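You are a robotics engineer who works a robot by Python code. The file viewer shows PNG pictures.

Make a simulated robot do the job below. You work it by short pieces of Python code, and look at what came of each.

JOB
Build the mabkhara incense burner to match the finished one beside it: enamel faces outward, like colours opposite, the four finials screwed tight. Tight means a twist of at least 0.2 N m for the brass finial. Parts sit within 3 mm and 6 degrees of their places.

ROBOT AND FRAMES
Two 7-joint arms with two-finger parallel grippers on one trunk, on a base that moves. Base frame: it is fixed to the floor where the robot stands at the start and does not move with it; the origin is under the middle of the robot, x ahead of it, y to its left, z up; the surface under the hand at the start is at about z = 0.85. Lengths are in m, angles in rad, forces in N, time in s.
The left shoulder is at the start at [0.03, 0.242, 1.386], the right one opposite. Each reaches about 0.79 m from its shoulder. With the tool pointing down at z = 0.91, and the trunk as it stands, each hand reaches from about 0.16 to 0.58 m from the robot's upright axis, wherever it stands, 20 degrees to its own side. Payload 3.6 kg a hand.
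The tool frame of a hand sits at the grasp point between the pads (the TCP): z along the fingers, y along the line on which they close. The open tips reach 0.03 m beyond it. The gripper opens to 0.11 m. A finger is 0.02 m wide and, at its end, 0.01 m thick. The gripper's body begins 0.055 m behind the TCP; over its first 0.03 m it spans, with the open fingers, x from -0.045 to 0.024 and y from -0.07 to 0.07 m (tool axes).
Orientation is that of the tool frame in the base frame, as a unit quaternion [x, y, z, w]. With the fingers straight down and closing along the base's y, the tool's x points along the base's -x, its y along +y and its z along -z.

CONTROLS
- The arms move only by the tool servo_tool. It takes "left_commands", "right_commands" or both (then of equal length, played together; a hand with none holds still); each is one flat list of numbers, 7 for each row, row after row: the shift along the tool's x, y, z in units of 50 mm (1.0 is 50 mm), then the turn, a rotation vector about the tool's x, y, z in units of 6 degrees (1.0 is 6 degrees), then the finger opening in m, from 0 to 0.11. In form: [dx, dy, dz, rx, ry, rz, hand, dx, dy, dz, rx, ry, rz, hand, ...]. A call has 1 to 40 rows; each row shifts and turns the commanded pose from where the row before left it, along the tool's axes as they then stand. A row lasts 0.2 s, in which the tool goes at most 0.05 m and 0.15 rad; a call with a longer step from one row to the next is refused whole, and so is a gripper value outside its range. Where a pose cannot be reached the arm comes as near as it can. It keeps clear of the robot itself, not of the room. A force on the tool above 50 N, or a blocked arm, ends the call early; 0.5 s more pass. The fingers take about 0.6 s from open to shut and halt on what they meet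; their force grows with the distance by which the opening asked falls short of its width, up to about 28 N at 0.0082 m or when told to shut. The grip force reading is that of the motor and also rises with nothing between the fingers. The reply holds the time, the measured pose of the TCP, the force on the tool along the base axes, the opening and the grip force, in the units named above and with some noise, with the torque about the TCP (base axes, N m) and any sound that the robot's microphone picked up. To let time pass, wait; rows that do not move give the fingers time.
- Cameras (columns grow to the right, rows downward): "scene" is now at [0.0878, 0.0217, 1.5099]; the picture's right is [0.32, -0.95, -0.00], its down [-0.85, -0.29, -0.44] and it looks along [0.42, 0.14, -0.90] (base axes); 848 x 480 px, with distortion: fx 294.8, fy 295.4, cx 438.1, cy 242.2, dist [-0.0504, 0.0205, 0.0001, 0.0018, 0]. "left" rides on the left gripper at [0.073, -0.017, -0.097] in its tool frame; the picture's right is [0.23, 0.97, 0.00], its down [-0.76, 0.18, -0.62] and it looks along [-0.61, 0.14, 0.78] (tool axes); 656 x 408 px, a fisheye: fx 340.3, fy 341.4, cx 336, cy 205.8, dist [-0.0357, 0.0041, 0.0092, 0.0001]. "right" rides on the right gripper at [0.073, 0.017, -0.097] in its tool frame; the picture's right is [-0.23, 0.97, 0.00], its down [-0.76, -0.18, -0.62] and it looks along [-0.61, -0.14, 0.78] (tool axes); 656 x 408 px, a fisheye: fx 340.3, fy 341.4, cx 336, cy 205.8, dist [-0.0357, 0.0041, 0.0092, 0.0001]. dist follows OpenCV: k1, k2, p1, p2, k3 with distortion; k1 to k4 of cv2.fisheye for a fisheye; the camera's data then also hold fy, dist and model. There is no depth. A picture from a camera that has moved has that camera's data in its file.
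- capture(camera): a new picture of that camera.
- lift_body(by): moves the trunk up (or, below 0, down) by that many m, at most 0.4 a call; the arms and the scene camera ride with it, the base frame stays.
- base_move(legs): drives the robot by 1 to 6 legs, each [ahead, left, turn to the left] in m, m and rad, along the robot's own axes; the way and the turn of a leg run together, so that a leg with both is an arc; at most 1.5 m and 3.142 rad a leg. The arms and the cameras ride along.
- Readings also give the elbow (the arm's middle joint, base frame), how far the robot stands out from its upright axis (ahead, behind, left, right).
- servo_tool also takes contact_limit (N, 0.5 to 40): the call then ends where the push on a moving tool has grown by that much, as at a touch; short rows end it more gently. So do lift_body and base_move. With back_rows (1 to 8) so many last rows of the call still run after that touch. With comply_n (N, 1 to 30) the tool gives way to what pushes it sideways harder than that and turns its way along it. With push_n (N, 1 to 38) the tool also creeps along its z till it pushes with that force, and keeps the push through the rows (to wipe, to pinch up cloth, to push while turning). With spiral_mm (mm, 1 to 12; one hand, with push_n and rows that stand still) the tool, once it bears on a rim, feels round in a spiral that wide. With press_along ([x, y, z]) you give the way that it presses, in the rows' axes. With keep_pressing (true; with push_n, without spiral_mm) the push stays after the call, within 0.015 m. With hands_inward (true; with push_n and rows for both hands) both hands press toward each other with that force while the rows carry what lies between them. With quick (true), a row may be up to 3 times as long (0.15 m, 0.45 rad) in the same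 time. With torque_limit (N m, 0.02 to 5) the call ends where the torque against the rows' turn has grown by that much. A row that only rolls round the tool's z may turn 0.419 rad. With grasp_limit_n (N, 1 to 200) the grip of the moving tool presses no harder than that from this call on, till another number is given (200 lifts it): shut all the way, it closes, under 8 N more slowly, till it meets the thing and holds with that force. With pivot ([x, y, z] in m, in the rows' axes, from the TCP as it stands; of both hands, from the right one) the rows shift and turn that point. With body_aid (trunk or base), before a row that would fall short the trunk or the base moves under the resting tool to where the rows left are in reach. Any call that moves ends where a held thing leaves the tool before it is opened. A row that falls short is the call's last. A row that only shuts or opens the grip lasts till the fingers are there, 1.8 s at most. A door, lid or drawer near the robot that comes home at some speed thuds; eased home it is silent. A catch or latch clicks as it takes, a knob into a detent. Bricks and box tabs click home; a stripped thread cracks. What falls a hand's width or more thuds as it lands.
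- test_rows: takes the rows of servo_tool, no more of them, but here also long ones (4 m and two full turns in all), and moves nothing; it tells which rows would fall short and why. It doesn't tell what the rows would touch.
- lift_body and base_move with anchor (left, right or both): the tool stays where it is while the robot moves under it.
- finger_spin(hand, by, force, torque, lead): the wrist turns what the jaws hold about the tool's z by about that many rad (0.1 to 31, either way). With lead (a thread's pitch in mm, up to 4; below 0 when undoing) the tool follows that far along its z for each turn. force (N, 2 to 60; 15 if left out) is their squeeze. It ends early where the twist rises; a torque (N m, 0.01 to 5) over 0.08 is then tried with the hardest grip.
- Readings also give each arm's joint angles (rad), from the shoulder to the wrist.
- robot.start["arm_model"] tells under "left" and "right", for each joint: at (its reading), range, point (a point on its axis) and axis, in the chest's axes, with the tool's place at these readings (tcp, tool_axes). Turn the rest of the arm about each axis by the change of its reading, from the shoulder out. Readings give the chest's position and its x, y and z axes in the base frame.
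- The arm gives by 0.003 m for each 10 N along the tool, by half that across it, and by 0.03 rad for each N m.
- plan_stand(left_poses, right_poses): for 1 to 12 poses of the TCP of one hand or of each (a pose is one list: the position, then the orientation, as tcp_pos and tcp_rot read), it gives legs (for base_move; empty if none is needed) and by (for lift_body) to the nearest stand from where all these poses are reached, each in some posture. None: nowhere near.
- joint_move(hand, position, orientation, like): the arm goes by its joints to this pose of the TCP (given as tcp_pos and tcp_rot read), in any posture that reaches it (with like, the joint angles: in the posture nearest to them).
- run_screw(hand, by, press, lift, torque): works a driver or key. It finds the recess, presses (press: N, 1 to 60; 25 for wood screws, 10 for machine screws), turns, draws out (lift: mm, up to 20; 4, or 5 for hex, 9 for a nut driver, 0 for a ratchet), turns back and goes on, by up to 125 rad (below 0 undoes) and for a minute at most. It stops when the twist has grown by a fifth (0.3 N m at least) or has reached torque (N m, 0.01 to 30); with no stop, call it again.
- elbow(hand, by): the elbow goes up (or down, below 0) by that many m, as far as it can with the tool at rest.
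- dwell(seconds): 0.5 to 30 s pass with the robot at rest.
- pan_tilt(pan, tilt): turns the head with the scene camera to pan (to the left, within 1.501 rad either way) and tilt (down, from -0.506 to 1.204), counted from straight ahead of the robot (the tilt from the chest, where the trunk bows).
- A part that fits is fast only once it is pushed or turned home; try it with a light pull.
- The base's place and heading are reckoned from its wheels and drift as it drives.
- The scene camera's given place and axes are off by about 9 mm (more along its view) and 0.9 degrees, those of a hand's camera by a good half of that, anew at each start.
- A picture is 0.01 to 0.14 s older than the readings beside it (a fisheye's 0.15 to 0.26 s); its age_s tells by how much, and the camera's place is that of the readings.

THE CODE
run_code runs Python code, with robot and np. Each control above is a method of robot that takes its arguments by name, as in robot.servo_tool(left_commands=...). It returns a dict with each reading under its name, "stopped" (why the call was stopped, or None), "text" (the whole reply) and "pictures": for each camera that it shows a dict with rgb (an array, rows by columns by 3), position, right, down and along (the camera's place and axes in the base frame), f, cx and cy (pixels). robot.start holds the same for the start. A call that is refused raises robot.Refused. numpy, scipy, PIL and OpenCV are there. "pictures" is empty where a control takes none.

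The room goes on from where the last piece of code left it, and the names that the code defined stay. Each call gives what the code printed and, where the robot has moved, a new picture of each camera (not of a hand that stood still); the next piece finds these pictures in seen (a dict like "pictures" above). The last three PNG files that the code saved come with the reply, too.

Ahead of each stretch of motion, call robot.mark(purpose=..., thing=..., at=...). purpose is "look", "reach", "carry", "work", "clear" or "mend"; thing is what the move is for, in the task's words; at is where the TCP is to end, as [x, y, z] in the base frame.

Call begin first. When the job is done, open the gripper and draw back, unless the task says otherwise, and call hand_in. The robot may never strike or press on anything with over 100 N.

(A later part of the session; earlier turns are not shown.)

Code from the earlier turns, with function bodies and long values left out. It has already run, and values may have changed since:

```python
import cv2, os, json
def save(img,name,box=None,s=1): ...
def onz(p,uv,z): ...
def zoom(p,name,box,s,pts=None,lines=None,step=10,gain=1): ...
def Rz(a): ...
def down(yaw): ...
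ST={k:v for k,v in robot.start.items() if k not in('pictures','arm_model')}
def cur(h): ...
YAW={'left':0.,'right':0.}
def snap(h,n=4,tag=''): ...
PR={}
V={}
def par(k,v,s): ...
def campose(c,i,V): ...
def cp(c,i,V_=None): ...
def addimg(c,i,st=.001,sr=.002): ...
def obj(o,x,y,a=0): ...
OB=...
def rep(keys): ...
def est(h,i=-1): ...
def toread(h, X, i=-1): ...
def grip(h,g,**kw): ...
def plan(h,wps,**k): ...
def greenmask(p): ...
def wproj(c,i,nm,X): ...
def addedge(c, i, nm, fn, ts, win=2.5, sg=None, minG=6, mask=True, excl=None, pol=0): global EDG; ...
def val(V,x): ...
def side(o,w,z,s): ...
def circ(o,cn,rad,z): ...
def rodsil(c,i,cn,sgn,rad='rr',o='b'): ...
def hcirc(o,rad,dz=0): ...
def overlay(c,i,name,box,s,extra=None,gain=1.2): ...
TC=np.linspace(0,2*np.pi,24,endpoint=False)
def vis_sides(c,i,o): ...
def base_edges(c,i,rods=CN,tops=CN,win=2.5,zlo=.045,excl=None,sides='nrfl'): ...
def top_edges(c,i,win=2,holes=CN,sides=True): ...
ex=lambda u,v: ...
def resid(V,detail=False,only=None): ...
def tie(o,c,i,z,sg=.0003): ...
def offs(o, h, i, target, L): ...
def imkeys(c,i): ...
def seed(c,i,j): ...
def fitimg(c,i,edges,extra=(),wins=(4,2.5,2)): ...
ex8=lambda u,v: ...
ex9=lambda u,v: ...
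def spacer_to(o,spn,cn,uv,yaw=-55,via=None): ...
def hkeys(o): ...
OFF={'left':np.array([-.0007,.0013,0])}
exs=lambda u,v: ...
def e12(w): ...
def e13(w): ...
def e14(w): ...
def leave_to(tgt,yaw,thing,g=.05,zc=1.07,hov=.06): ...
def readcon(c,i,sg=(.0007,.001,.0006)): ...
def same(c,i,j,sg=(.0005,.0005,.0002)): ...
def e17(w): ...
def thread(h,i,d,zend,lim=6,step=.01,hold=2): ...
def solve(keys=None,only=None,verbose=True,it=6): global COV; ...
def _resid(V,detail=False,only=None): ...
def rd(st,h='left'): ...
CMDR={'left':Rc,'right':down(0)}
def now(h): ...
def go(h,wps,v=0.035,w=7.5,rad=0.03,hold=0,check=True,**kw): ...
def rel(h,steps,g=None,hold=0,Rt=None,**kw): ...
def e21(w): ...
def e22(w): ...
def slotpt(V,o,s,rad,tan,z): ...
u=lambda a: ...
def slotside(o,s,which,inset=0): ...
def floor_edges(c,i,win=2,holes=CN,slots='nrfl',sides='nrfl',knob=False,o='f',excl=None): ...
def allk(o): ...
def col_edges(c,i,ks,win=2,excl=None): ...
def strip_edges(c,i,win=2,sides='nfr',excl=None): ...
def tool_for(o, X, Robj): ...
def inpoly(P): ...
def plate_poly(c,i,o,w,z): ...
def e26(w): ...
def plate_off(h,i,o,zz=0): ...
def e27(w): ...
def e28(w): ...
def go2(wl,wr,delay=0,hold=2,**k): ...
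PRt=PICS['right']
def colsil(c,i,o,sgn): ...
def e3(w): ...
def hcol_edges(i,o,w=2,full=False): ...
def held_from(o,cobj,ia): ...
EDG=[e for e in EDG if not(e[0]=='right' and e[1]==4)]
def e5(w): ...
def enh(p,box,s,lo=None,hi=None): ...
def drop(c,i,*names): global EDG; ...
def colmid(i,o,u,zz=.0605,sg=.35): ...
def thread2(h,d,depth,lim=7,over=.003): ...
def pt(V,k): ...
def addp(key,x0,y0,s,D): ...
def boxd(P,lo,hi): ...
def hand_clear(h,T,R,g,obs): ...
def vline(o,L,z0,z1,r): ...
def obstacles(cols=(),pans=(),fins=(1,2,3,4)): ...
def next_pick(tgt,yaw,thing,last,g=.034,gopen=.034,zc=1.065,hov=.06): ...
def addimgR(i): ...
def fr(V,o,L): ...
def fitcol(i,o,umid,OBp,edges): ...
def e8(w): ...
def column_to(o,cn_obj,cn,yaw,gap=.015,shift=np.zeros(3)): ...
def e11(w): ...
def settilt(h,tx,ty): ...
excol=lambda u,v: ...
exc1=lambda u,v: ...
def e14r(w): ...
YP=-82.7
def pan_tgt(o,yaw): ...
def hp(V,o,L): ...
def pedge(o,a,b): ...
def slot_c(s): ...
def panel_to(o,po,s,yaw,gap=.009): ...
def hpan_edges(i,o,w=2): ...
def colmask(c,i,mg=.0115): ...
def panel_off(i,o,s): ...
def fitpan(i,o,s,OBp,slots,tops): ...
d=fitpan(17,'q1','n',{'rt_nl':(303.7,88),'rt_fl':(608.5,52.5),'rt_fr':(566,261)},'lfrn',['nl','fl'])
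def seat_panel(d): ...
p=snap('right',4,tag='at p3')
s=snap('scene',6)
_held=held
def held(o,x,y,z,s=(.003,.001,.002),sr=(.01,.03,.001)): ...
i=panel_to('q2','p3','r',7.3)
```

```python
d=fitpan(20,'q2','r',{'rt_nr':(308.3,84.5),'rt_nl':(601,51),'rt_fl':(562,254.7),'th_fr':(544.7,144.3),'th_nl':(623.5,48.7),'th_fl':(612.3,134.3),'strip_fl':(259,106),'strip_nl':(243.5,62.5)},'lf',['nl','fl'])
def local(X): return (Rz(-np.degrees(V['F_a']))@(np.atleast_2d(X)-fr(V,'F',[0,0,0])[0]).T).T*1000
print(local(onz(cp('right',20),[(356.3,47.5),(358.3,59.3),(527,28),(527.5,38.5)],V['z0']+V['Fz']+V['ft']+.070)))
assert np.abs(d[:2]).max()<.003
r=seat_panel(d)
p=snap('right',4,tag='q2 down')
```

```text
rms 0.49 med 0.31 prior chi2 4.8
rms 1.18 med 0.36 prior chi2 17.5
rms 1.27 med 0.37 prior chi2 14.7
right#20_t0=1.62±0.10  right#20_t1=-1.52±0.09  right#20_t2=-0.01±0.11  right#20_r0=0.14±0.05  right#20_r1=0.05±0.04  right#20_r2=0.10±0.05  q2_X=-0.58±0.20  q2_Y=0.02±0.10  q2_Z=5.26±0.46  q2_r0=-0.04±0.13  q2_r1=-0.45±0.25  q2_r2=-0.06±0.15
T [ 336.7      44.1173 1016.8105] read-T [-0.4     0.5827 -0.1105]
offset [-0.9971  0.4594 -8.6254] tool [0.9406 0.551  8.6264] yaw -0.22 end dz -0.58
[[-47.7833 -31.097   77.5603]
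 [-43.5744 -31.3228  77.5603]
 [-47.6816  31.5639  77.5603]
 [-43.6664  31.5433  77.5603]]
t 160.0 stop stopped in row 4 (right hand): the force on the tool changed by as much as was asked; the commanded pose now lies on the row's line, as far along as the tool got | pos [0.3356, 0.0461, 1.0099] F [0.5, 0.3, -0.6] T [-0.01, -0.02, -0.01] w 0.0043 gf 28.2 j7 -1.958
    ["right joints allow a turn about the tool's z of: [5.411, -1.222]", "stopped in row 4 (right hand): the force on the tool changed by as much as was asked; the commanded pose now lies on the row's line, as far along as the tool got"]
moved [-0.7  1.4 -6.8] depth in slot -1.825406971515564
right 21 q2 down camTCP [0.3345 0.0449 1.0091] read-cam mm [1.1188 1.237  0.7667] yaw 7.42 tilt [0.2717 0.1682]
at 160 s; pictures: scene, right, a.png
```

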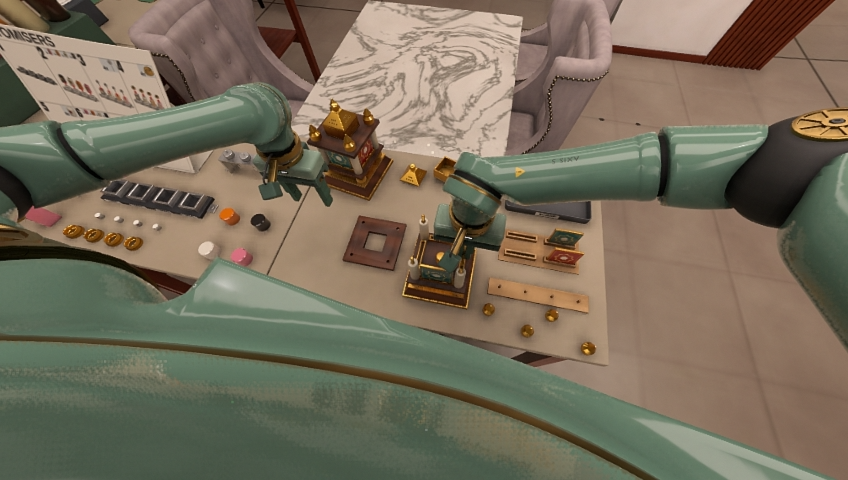

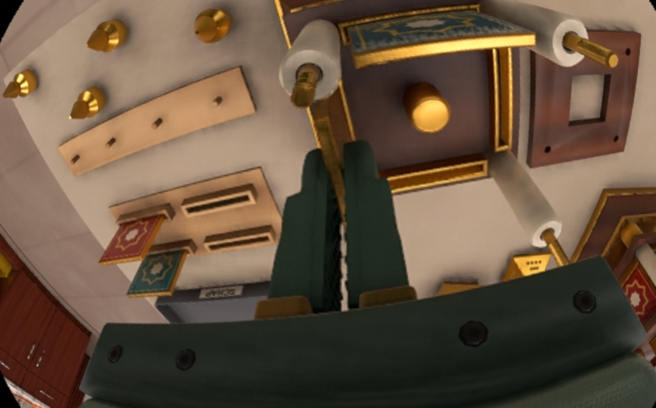

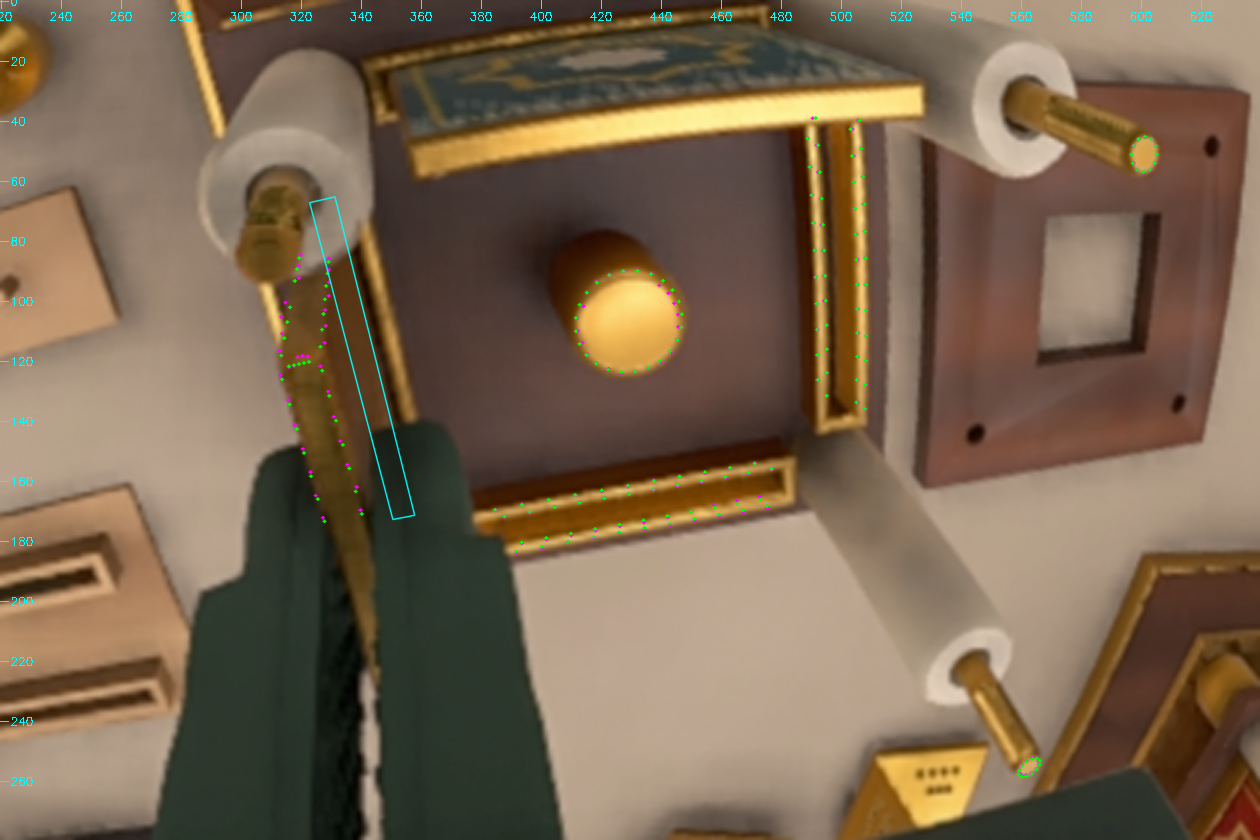

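```python
def held_pan(o,po,ia):
    T,Rt=est('right',ia);X=Rt.T@(fr(V,po,[0,0,V['ph']])[0]-T);ax=Rt.T@[0,0,-1]
    held(o,X[0],.0001,X[2],s=(.0002,.0003,.0002),sr=(.003,.002,.003));V[o+'_r1']=ax[0];PR[o+'_r1']=(ax[0],.002);print('in hand',X*1000,np.degrees(ax[:2]))
par('pl',.070,.0005);V['pl']=.070
held_pan('q2','p3',19)
def hpan_edges(i,o,w=2):
    t8=np.linspace(.05,.5,8)
    for sg in(-1,1):
        addedge('right',i,f'H{o}top{sg}',pedge(o,(1,sg,0),(-1,sg,0)),np.linspace(.04,.28,7),w,mask=False,sg=.5)
        addedge('right',i,f'H{o}v{sg}',pedge(o,(1,sg,0),(1,sg,1)),t8,w,mask=False,sg=.5,excl=lambda u,v:v<(97 if i!=21 else 110))
drop('right',20,'Hq2')
def fitpan(i,o,s,OBp,slots,tops,box=(220,0,640,280),sc=3):
    addimgR(i);OB[('right',i)]=OBp;solve(imkeys('right',i),only={('right',i)})
    def e(w):
        cm=colmask('right',i);ex=lambda u,v:cm(u,v) or (305<u<333+(v-90)*.25 and v>70)
        floor_edges('right',i,o='F',holes=[],slots=slots,sides='',win=w,excl=ex)
        for k in tops: addedge('right',i,'rtop'+k,circ('b',k,'rtr','rh'),TC[::2],w,sg=.3)
        addedge('right',i,'knob',circ('F',None,'kr','kh'),TC,w,excl=ex,sg=.4)
        hpan_edges(i,o,w)
    fitimg('right',i,e,wins=(2.5,2,2),extra=[o+'_Y',o+'_r0',o+'_r2'])
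    ex=[('H',hp(V,o,np.array([[1,1,z],[-1,1,z],[-1,-1,z],[1,-1,z],[1,1,z]])*[V['pw'],V['pth'],V['pl']])) for z in(0,1)]
    ex+=[('w',np.vstack([slotside('F',s,wh,1)(V,np.linspace(0,1,8)) for wh in 'opim']))]
    overlay('right',i,'a.png',box,sc,extra=ex)
    return panel_off(i,o,s)
d=fitpan(20,'q2','r',OB[('right',20)],'lfr',['nl','fl'],(290,50,380,190),8);os.rename('a.png','b.png')
d=fitpan(21,'q2','r',{'rt_nr':(302.5,100),'rt_nl':(612.5,60),'th_fr':(547.5,149),'th_nl':(627.5,50),'strip_fl':(255.5,111),'strip_nl':(239.7,67)},'lfr',['nl'],(290,50,380,190),8)
```

```text
in hand [-0.0796  0.9144  5.6557] [-0.1471 -0.0149]
rms 0.62 med 0.34 prior chi2 4.3
rms 0.61 med 0.34 prior chi2 4.6
rms 0.61 med 0.34 prior chi2 4.7
right#20_t0=1.63±0.10  right#20_t1=-1.50±0.08  right#20_t2=-0.04±0.10  right#20_r0=0.14±0.05  right#20_r1=0.05±0.04  right#20_r2=0.10±0.05  q2_Y=-0.03±0.08  q2_r0=0.43±0.16  q2_r2=-0.22±0.16
T [ 336.7101   44.1392 1016.7782] read-T [-0.4101  0.5608 -0.0782]
offset [-0.2376  1.151  -7.1942] tool [0.0963 1.1433 7.1987] yaw -0.39 end dz -0.25
rms 0.53 med 0.44 prior chi2 2.1
rms 0.65 med 0.31 prior chi2 4.4
rms 0.63 med 0.32 prior chi2 4.6
right#21_t0=1.23±0.09  right#21_t1=0.40±0.10  right#21_t2=-0.01±0.10  right#21_r0=0.10±0.06  right#21_r1=0.19±0.04  right#21_r2=-0.06±0.06  q2_Y=-0.01±0.08  q2_r0=0.40±0.17  q2_r2=-0.14±0.16
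T [ 335.7127   45.2591 1009.1225] read-T [-0.1127  0.8409  0.7775]
offset [ 0.7259 -0.0627  0.4614] tool [-0.7128 -0.1531 -0.4607] yaw -0.22 end dz -0.29
at 160 s; pictures: b.png, a.png
```

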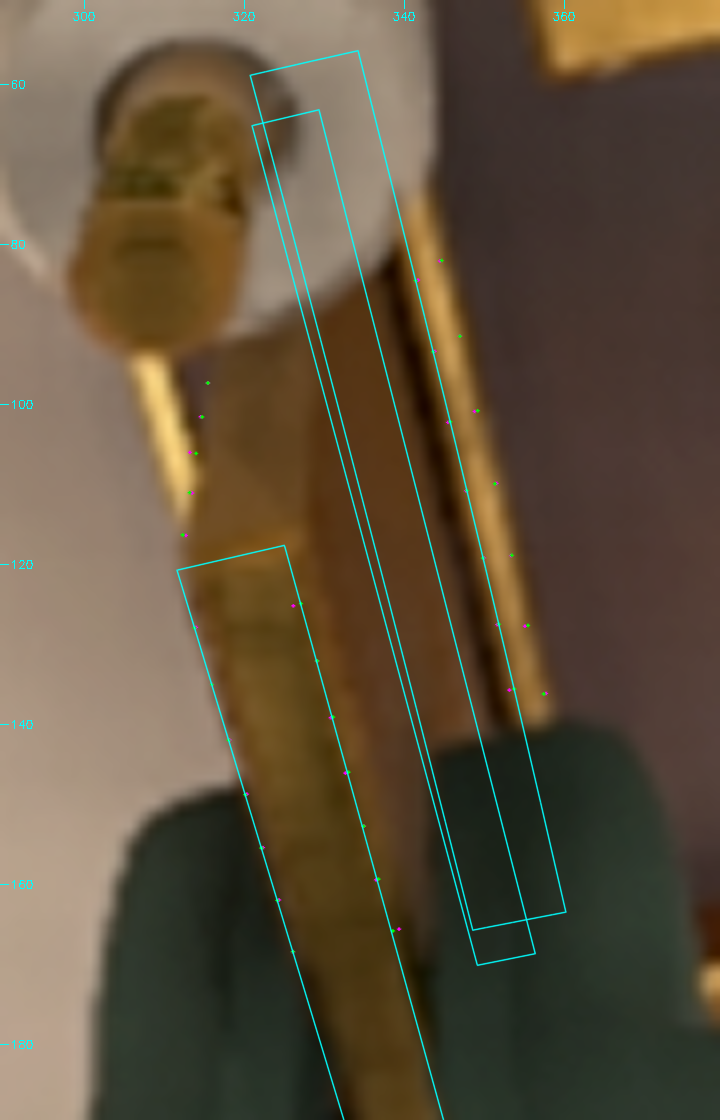

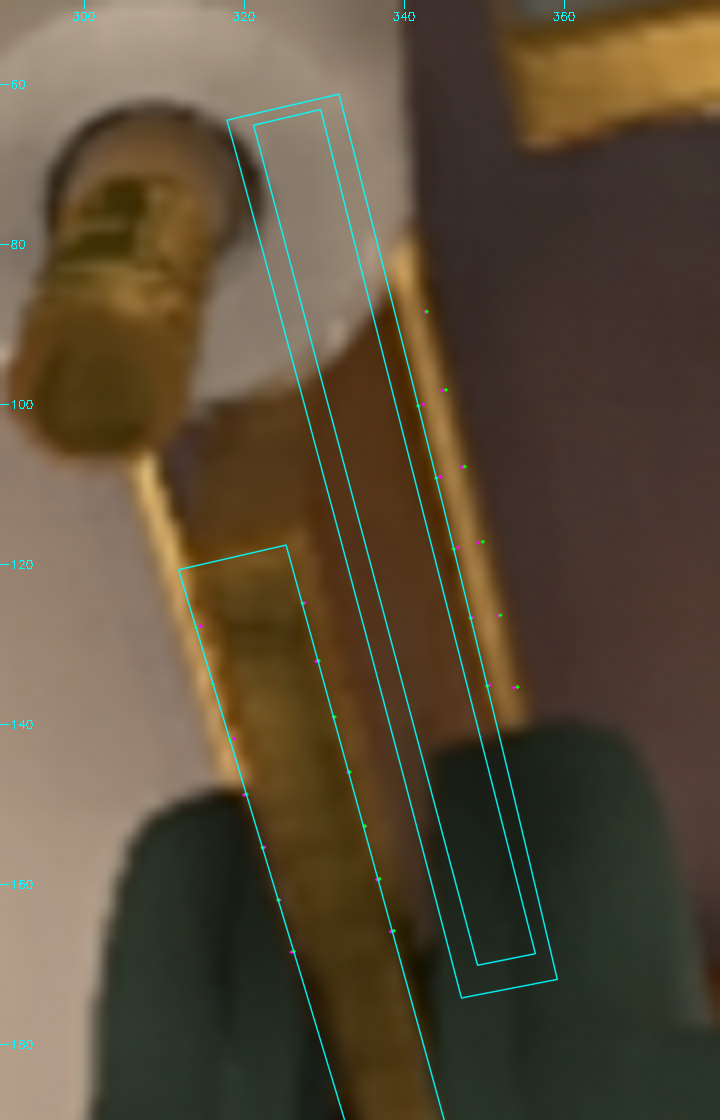

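```python
def enh2(p,box,s,g=2.0):
    x0,y0,x1,y1=box;im=p['rgb'][y0:y1,x0:x1].astype(float)
    im=np.clip(im/130,0,1)**(1/1.2)*255
    im=cv2.resize(im.astype(np.uint8),None,fx=s,fy=s,interpolation=cv2.INTER_CUBIC).copy()
    for x in range(-(-x0//10)*10,x1,10):
        c=int((x-x0+.5)*s);cv2.line(im,(c,0),(c,12),(0,255,255),1);cv2.putText(im,str(x),(c-12,24),0,.4,(0,255,255),1)
    for y in range(-(-y0//10)*10,y1,10):
        c=int((y-y0+.5)*s);cv2.line(im,(0,c),(12,c),(0,255,255),1);cv2.putText(im,str(y),(14,c+4),0,.4,(0,255,255),1)
    return im
save(np.hstack([enh2(PRt[k],(305,75,365,150),6) for k in(17,18,20,21)]),'a.png')
for k in(17,18,20,21):
    for v in(105,130): print(k,v,PRt[k]['rgb'][v,330:356,0])
for k,o,s in((17,'q1','n'),(20,'q2','r'),(21,'q2','r')):
    B=wproj('right',k,'H',pedge(o,(1,1,1),(-1,1,1))(V,np.linspace(0,1,20)));S=wproj('right',k,'w',slotside('F',s,'i',1)(V,np.linspace(0,1,20)));S=S[np.argsort(S[:,1])]
    print(k,'model bottom edge',np.interp([105,130],B[:,1],B[:,0]),'slot inner',np.interp([105,130],S[:,1],S[:,0]))
```

```text
17 105 [ 75  74  75  75  75  76  75  74  75  74  68  50  28  37  69 106 130 137 125  92  71  66  67  67  67  66]
17 130 [ 77  74  75  76  75  74  73  73  72  72  73  72  73  74  77  79  75  58  34  38  70 109 133 134 118  97]
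18 105 [152 149 150 151 141 125 108  83  67  63  64  88 123 140 139 120  84  65  61  62  62  63  63  64  66  67]
18 130 [ 72  72  74  77  75  73  73  72  72  72  71  71  70  71  70  67  63  81 112 127 133 126  92  69  65  64]
20 105 [ 67  69  70  71  70  71  72  72  72  72  71  65  54  33  27  46  80 111 132 136 114  83  60  53  53  54]
20 130 [ 88  82  75  71  69  70  73  72  72  73  73  73  73  73  74  76  76  71  60  38  31  48  78 110 133 129]
21 105 [ 65  66  67  66  67  67  67  67  66  64  61  59  64  92 129 150 126  88  57  46  44  45  45  46  47  48]
21 130 [ 80  76  70  67  66  66  68  66  66  67  68  68  68  68  68  70  69  67  68  89 121 141 119  88  62  54]
17 model bottom edge [338.8188 345.4385] slot inner [344.6856 350.7718]
20 model bottom edge [340.4899 346.8397] slot inner [346.456  352.4383]
21 model bottom edge [340.4899 346.8397] slot inner [342.9767 349.1326]
at 160 s; pictures: a.png
```

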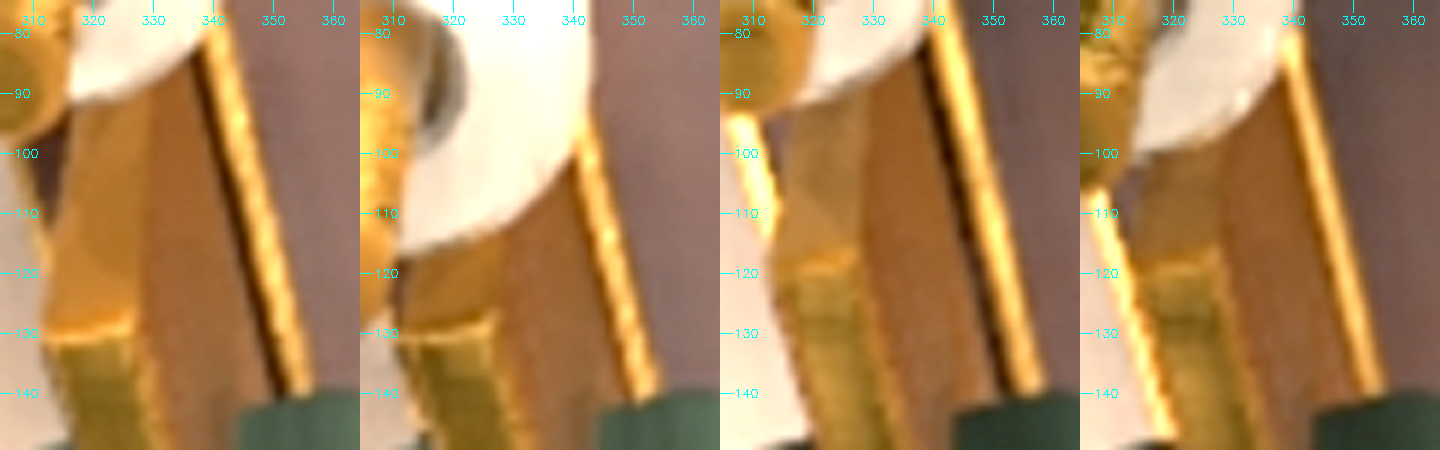

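```python
dw=CMDR['right']@np.array([-.0007,-.0007,0]);p0=cur('right')[0]
r=rel('right',[[dw[0],dw[1],.0006],[0,0,-.001],[0,0,-.002],[0,0,-.003]]+[[0,0,-.002]]*4,contact_limit=5,hold=1)
print((cur('right')[0]-p0)*1000)
p=snap('right',4,tag='q2 down')
zoom(p,'a.png',(230,0,560,260),4,step=20,gain=1.3)
```

```text
t 162.1 stop stopped in row 8 (right hand): the force on the tool changed by as much as was asked; the commanded pose now lies on the row's line, as far along as the tool got | pos [0.3356, 0.0454, 1.0006] F [-0.3, -0.7, -0.6] T [0.0, 0.02, -0.01] w 0.0043 gf 27.8 j7 -1.963
    ["right joints allow a turn about the tool's z of: [5.411, -1.222]", "stopped in row 8 (right hand): the force on the tool changed by as much as was asked; the commanded pose now lies on the row's line, as far along as the tool got"]
[ 0.  -0.7 -9.3]
right 22 q2 down camTCP [0.3359 0.0451 1.    ] read-cam mm [-0.2738  0.2639  0.5874] yaw 7.35 tilt [0.0958 0.0939]
at 162 s; pictures: scene, right, a.png
```

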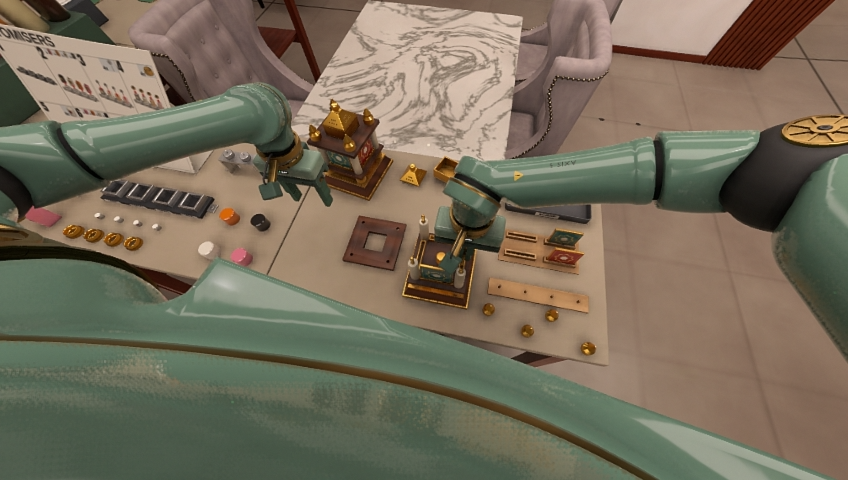

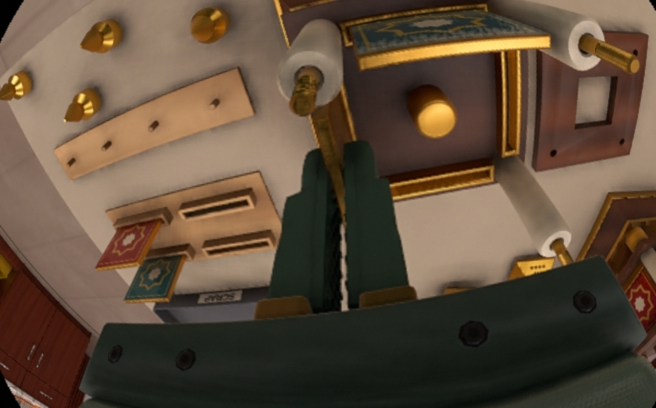

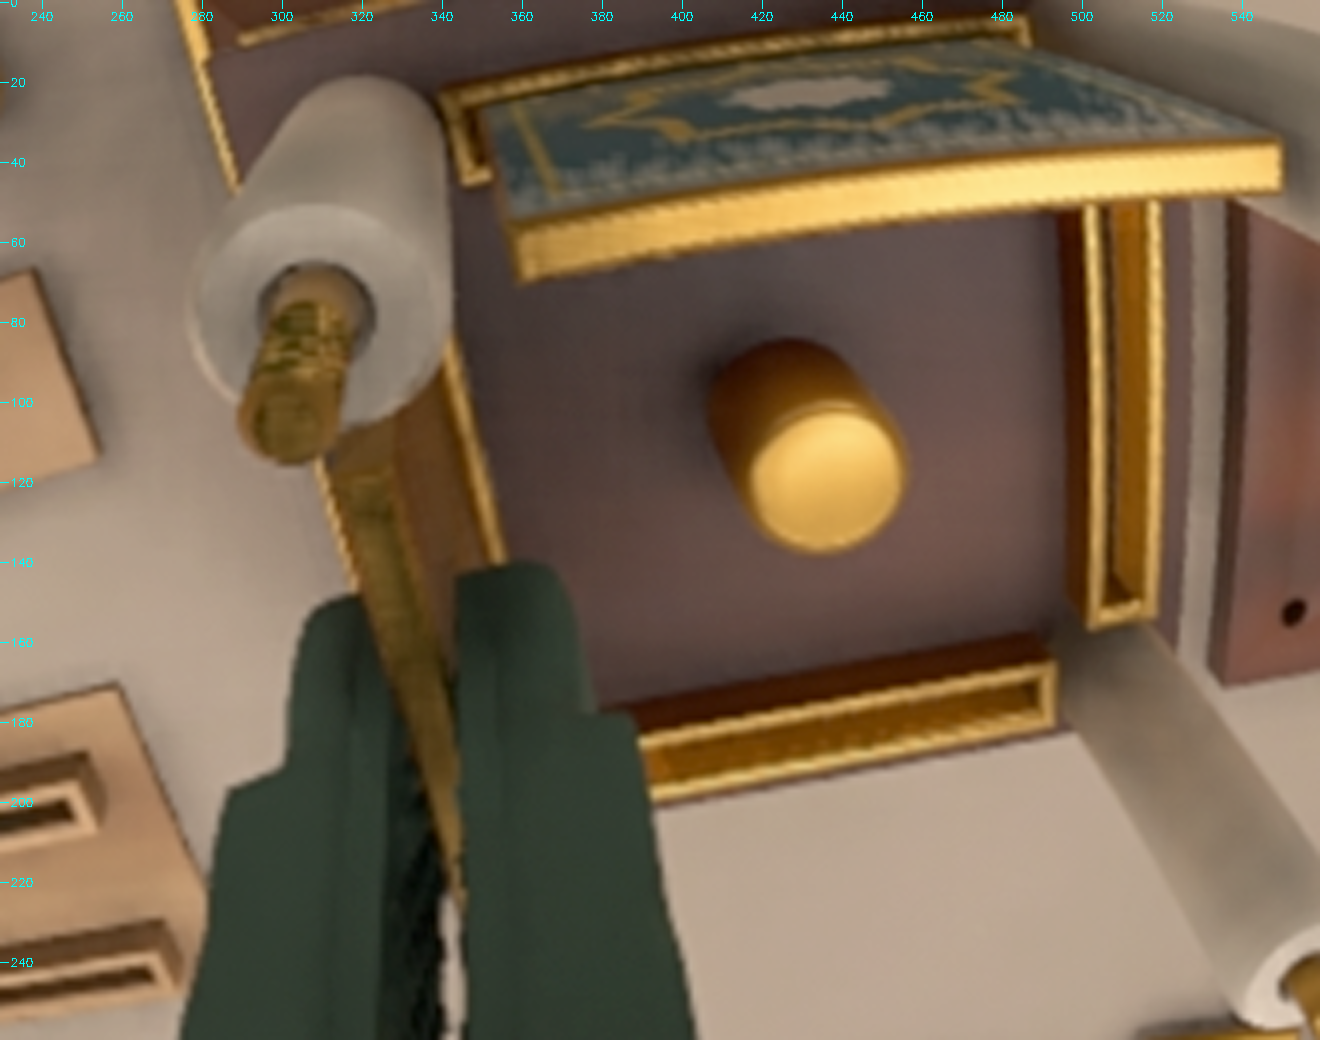

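```python
next_pick(pan_tgt('p2',YP),YP,'second red enamel panel','enamel panel',g=.028,gopen=.028)
p=snap('right',4,tag='at p2')
zoom(p,'a.png',(230,20,520,320),4,step=20,gain=1.3)
```

```text
t 162.6 stop None | pos [0.336, 0.0447, 1.0014] F [-0.2, 0.0, -0.8] T [0.02, -0.01, 0.02] w 0.0279 gf 0.0 j7 -1.96
    ['left_mean force: [0.21, 0.37, 0.1]', 'right_mean force: [0.32, -0.07, 0.11]', "right joints allow a turn about the tool's z of: [5.411, -1.222]"]
t 167.1 stop None | pos [0.4457, -0.1723, 0.9274] F [0.5, -0.3, 0.4] T [-0.01, -0.03, -0.01] w 0.0279 gf 0.0 j7 -1.026
    ['left_mean force: [-0.24, -0.13, 0.04]', 'right_mean force: [-0.22, 0.22, -0.59]', "right joints allow a turn about the tool's z of: [4.363, -2.094]"]
right 23 at p2 camTCP [ 0.4444 -0.1708  0.9273] read-cam mm [ 1.308  -1.501   0.0933] yaw -82.55 tilt [-0.073   0.3104]
at 167 s; pictures: scene, right, a.png
```

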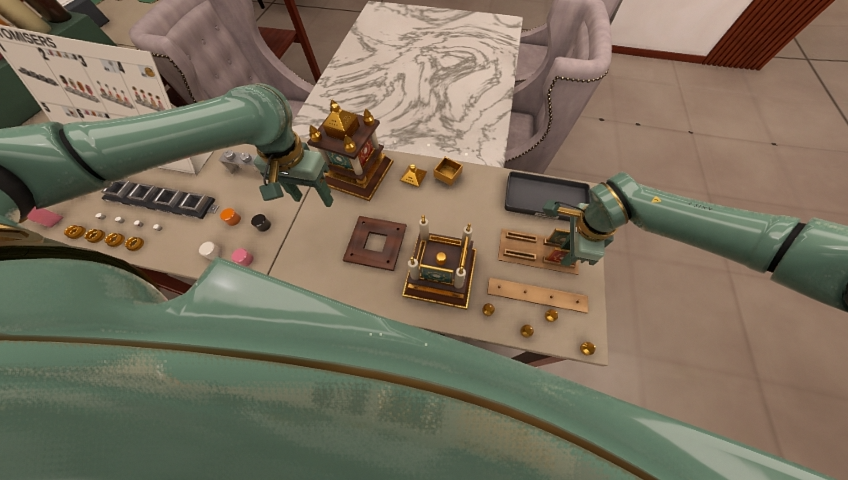

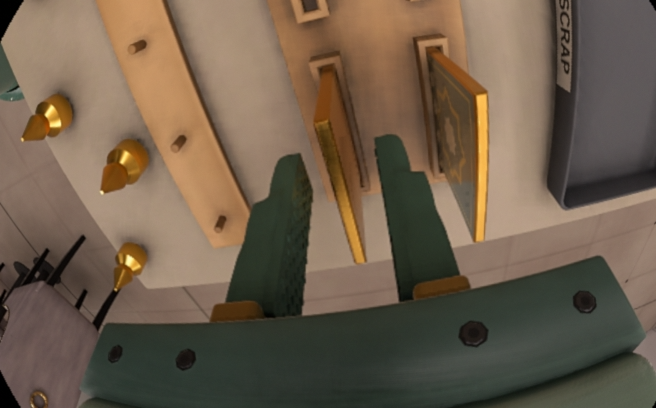

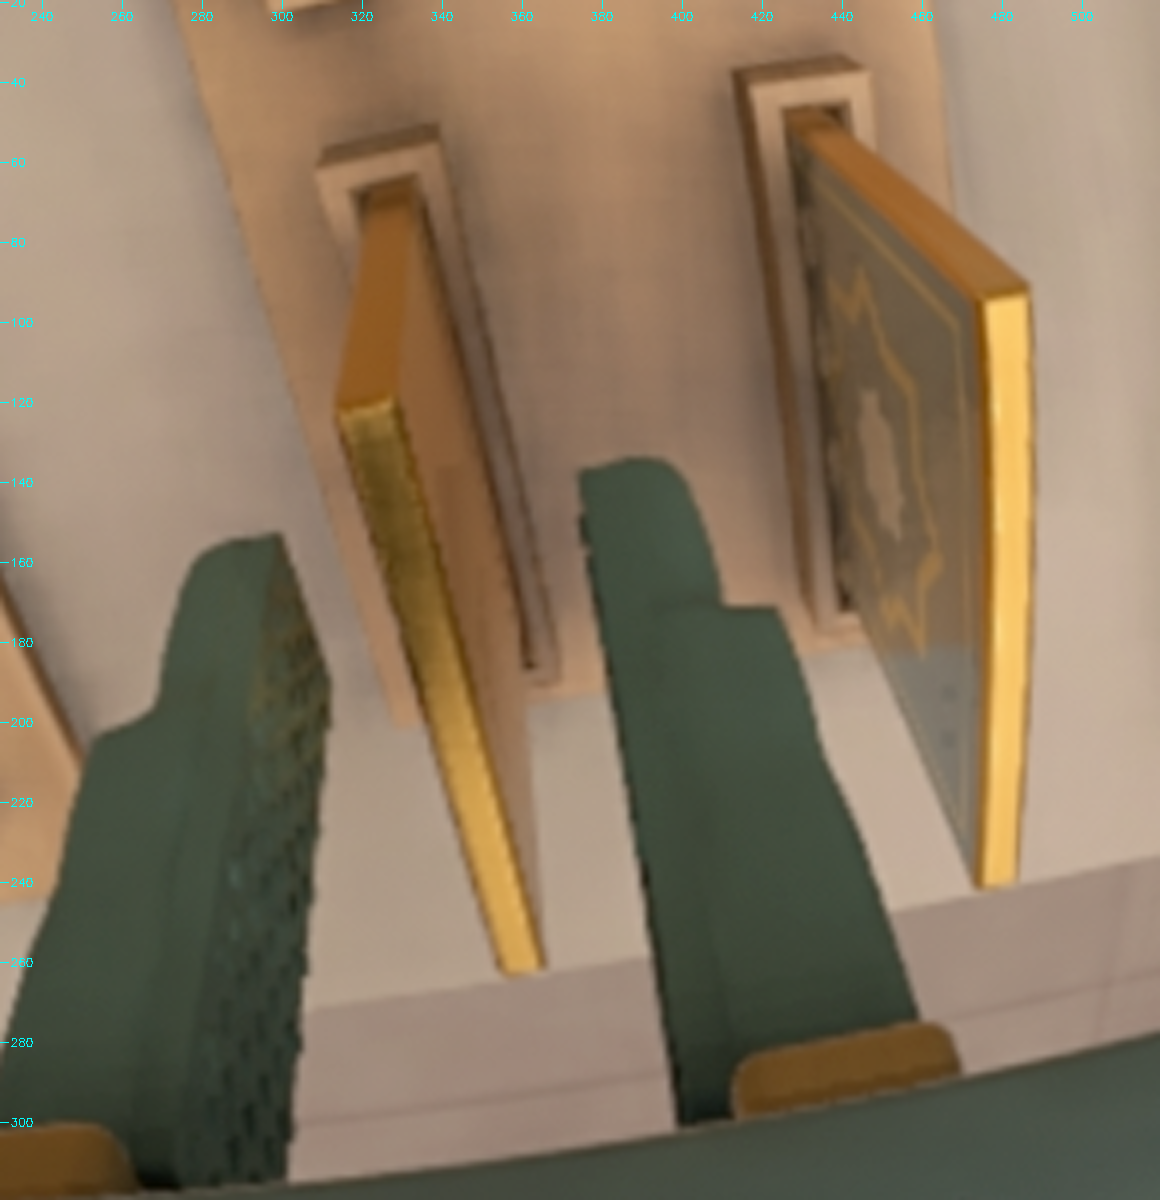

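```python
i=23;addimgR(i)
OB[('right',i)]={'p2_nl':(313.7,121.3),'p2_fl':(328.7,118.3),'p2_nr':(354.3,263.3),'p2_fr':(365.3,262),'strip_nr':(213.5,248),'fin2':(23,140.5),'fin3':(101,193),'fin4':(115,292),'p4_nl':(475,93.5),'p4_fl':(486.5,92),'p4_nr':(473.7,241.3),'p4_fr':(483,240.5)}
solve(imkeys('right',i)+['p2_x','p2_y','p2_a','p4_x','p4_y','p4_a','fin4_x','fin4_y'],only={('right',i)});rep(imkeys('right',i)+['p2_x','p2_y','p2_a']);print([(x[2],x[3].round(1)) for x in resid(V,True,only={('right',i)})])
solve();rep(imkeys('right',i)+['p2_x','p2_y','p2_a','p4_x','p4_y','p4_a']+[f'fin{k}_{a}' for k in(1,2,3,4) for a in 'xy']+['fnh'])
def panel_to(o,po,s,yaw,gap=.009):
    ia=len(PRt)-1;held_pan(o,po,ia);X=np.array([V[o+'_X'],0,V[o+'_Z']]);V[o+'_Y']=.0005
    tgt=slot_c(s)+[0,0,gap]-down(yaw)@[X[0],0,X[2]+V['pl']]+OFF['right']
    p0=cur('right')[0];zc=V['z0']+V['rh']+.022+X[2]+V['pl'];y0=YAW['right']
    wps=[(np.r_[p0[:2],1.02],y0,0),(np.r_[p0[:2],zc+.004],y0+(yaw-y0)*.2,0),(np.r_[tgt[:2],zc+.004],yaw,0),(tgt,yaw,0)]
    rows=plan('right',wps,rad=.02,w=8);t=robot.test_rows(right_commands=rows)['text'];print(len(rows)//7,t);assert 'every row' in t
    grip('right',0.0);w=ST['right_gripper_width'];assert 0.001<w<0.007,w
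    robot.mark(purpose='carry',thing='enamel panel',at=[float(tgt[0]),float(tgt[1]),float(tgt[2]-gap-.01)])
    go('right',wps,rad=.02,hold=2,w=8)
    p=snap('right',6,tag='over slot '+s);return len(PRt)-1
i=panel_to('q3','p2','l',-172.7)
zoom(PRt[i],'a.png',(200,0,656,320),3,step=20,gain=1.3)
save(enh2(PRt[i],(305,75,365,150),6),'b.png')
for v in(105,130): print(v,PRt[i]['rgb'][v,330:356,0])
```

```text
rms 0.85 med 0.48 prior chi2 1.2
right#23_t0=1.15±0.41  right#23_t1=-0.15±0.39  right#23_t2=0.63±0.27  right#23_r0=0.05±0.11  right#23_r1=0.04±0.10  right#23_r2=-0.01±0.10  p2_x=446.12±0.42  p2_y=-170.67±0.41  p2_a=6.93±0.23
[('p2_nl', array([ 0.7, -0. ])), ('p2_fl', array([-0.6,  0. ])), ('p2_nr', array([0.4, 0.1])), ('p2_fr', array([-0.4, -0.2])), ('strip_nr', array([ 0.3, -0.4])), ('fin2', array([-1.5, -0. ])), ('fin3', array([0.1, 0.2])), ('fin4', array([-0., -0.])), ('p4_nl', array([-0.5, -0.1])), ('p4_fl', array([ 0.5, -0.1])), ('p4_nr', array([-0.1,  0.8])), ('p4_fr', array([ 0.1, -0.3]))]
rms 0.72 med 0.31 prior chi2 171.6
right#23_t0=0.20±0.37  right#23_t1=-0.88±0.38  right#23_t2=0.39±0.38  right#23_r0=0.09±0.10  right#23_r1=-0.11±0.09  right#23_r2=-0.02±0.08  p2_x=445.13±0.37  p2_y=-171.43±0.39  p2_a=7.04±0.18  p4_x=494.67±0.40  p4_y=-165.19±0.41  p4_a=7.07±0.20  fin1_x=279.10±0.34  fin1_y=-39.18±0.33  fin2_x=260.55±0.39  fin2_y=-130.25±0.41  fin3_x=311.13±0.39  fin3_y=-175.02±0.45  fin4_x=265.77±0.53  fin4_y=-259.12±0.76  fnh=41.77±0.35
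in hand [0.1595 0.5566 3.8396] [-0.3919 -0.085 ]
20 every row is in reach
t 167.7 stop None | pos [0.4442, -0.1691, 0.928] F [-0.4, 0.4, -0.6] T [0.05, -0.04, -0.03] w 0.0046 gf 27.7 j7 -1.018
    ['left_mean force: [-0.08, 0.18, 0.14]', 'right_mean force: [-0.07, -0.01, 0.26]', "right joints allow a turn about the tool's z of: [4.363, -2.094]"]
t 172.2 stop None | pos [0.3257, 0.1349, 1.018] F [0.3, 0.4, -0.9] T [-0.01, 0.01, 0.01] w 0.0046 gf 28.2 j7 0.909
    ['left_mean force: [0.04, -0.11, -0.23]', 'right_mean force: [0.03, 0.02, -1.28]', "right joints allow a turn about the tool's z of: [2.269, -4.189]"]
right 24 over slot l camTCP [0.3244 0.1348 1.0185] read-cam mm [ 1.3406  0.1222 -0.5309] yaw -172.77 tilt [0.0915 0.3546]
105 [ 70  71  71  71  71  71  70  69  68  67  66  57  53  75 102 119 113  96  74  52  40  37  36  36  35  37]
130 [ 70  67  66  65  65  65  64  64  64  64  64  64  64  63  64  65  63  60  56  65  99 134 134 115  88  60]
at 172 s; pictures: scene, right, a.png, b.png
```

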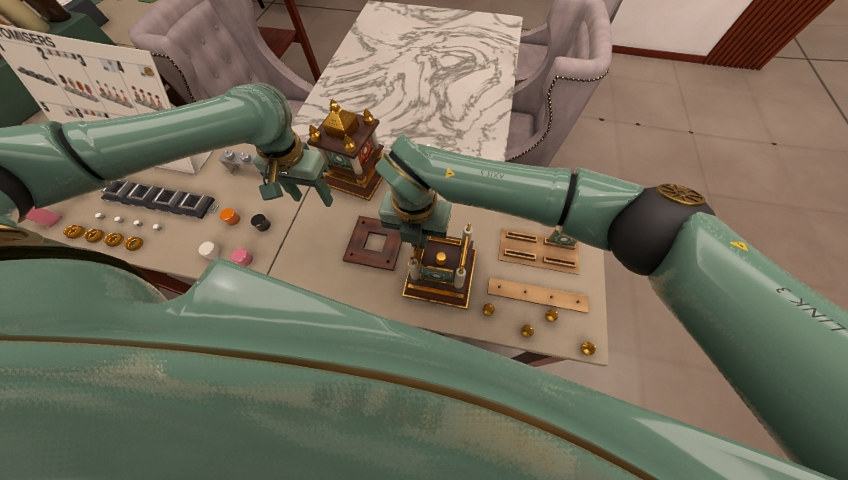

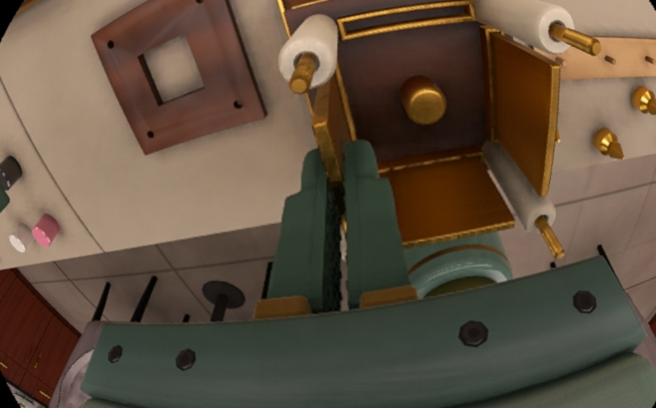

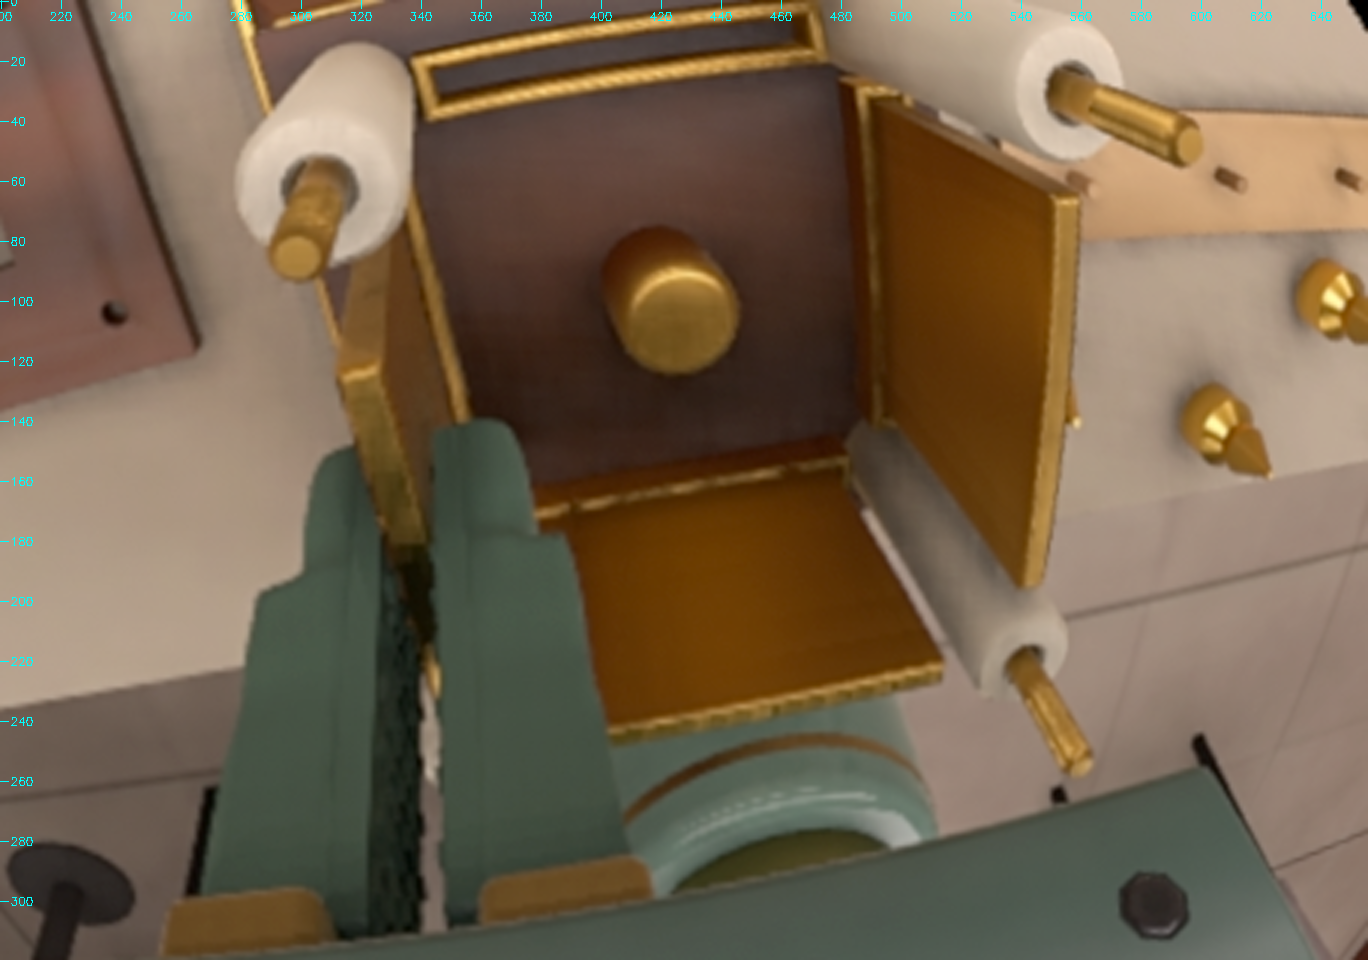

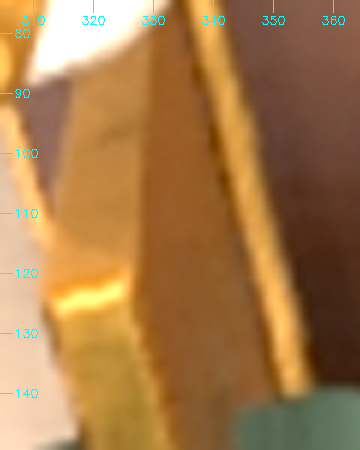

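```python
def fitpan2(i,o,s,OBp,slots,tops,corners,box=(290,50,380,190),sc=8,side_=1):
    addimgR(i);OB[('right',i)]=OBp;solve(imkeys('right',i),only={('right',i)})
    def e(w):
        cm=colmask('right',i);ex=lambda u,v:cm(u,v) or (305<u<333+(v-90)*.25 and v>70)
        floor_edges('right',i,o='F',holes=[],slots=slots,sides='',win=w,excl=ex)
        for k in tops: addedge('right',i,'rtop'+k,circ('b',k,'rtr','rh'),TC[::2],w,sg=.3)
        top_edges('right',i,win=1.5,sides=False)
    fitimg('right',i,e,wins=(2.5,2,2))
    PR[o+'_X']=(V[o+'_X'],.001);drop('right',i,'H'+o)
    f=lambda V:hp(V,o,[[V['pw'],0,0]]*2)
    EDG.append(('right',i,'H'+o+'c',f,np.array([np.mean(corners,0)]*2),np.array([[1.,0],[0,1.]]),.3))
    solve([o+'_X',o+'_Y'],only={('right',i)});rep(allk(o))
    ex=[('H',hp(V,o,np.array([[1,1,z],[-1,1,z],[-1,-1,z],[1,-1,z],[1,1,z]])*[V['pw'],.0025,V['pl']])) for z in(0,1)]
    ex+=[('w',np.vstack([slotside('F',s,wh,1)(V,np.linspace(0,1,8)) for wh in 'opim']))]
    overlay('right',i,'a.png',box,sc,extra=ex)
    B=wproj('right',i,'H',hp(V,o,np.c_[np.linspace(1,-1,20)*V['pw'],np.full(20,.0025),np.full(20,V['pl'])]));print('model bottom edge',np.interp([105,130],B[:,1],B[:,0]))
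    return panel_off(i,o,s)
d=fitpan2(24,'q3','l',{'rt_fl':(298,85.5),'rt_fr':(596,47.5),'rt_nr':(559.5,255),'th_nr':(238,103.5),'th_nl':(150.5,134.5),'th_fl':(110.5,44.5),'fin2':(623.3,158.5)},'f',['fl','fr'],[(311.8,123.5),(326.5,120.3)])
```

```text
rms 0.52 med 0.22 prior chi2 1.8
rms 0.65 med 0.44 prior chi2 7.9
rms 0.65 med 0.43 prior chi2 8.0
right#24_t0=1.17±0.05  right#24_t1=0.50±0.05  right#24_t2=-1.24±0.08  right#24_r0=-0.04±0.02  right#24_r1=0.29±0.04  right#24_r2=-0.04±0.03
T [ 325.5292  135.279  1017.2899] read-T [ 0.1708 -0.379   0.7101]
rms 0.64 med 0.4 prior chi2 0.2
q3_X=-0.32±0.10  q3_Y=0.12±0.09  q3_Z=3.84±0.00  q3_r0=0.40±0.00  q3_r1=-0.39±0.00  q3_r2=0.00±0.00
model bottom edge [341.1778 347.4227]
offset [ 0.7708  0.4399 -9.5274] tool [ 0.8465 -0.2839  9.5269] yaw 0.08 end dz -0.61
at 172 s; pictures: a.png
```

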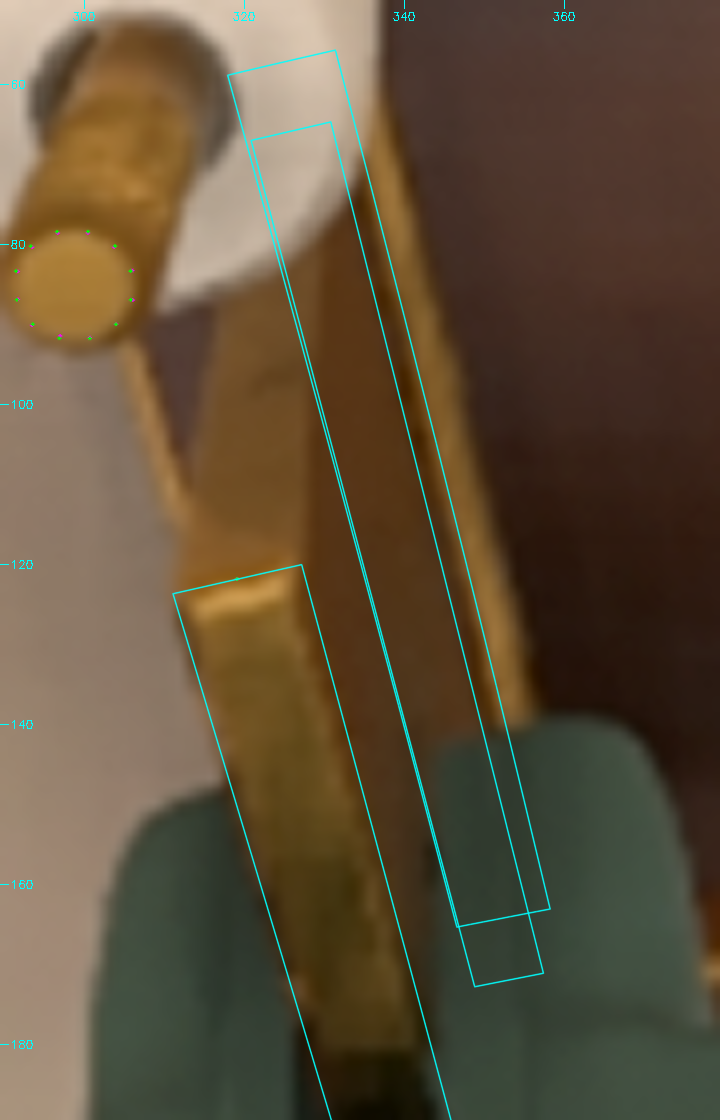

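```python
dw=CMDR['right']@np.array([.00065,-.00075,0])
r=seat_panel(np.array([dw[0],dw[1],d[2]]))
p=snap('right',4,tag='q3 down')
zoom(p,'a.png',(230,0,600,260),3.5,step=20,gain=1.3)
```

```text
t 174.4 stop stopped in row 9 (right hand): the force on the tool changed by as much as was asked; the commanded pose now lies on the row's line, as far along as the tool got | pos [0.3262, 0.1358, 0.9978] F [0.6, -0.4, -0.8] T [-0.02, 0.01, -0.01] w 0.0046 gf 27.6 j7 0.901
    ["right joints allow a turn about the tool's z of: [2.269, -4.189]", "stopped in row 9 (right hand): the force on the tool changed by as much as was asked; the commanded pose now lies on the row's line, as far along as the tool got"]
moved [  0.5   0.9 -20.2] depth in slot 10.672602970963174
right 25 q3 down camTCP [0.324  0.136  0.9972] read-cam mm [ 2.1832 -0.2055  0.5714] yaw -172.82 tilt [-0.0554  0.3955]
at 174 s; pictures: scene, right, a.png
```

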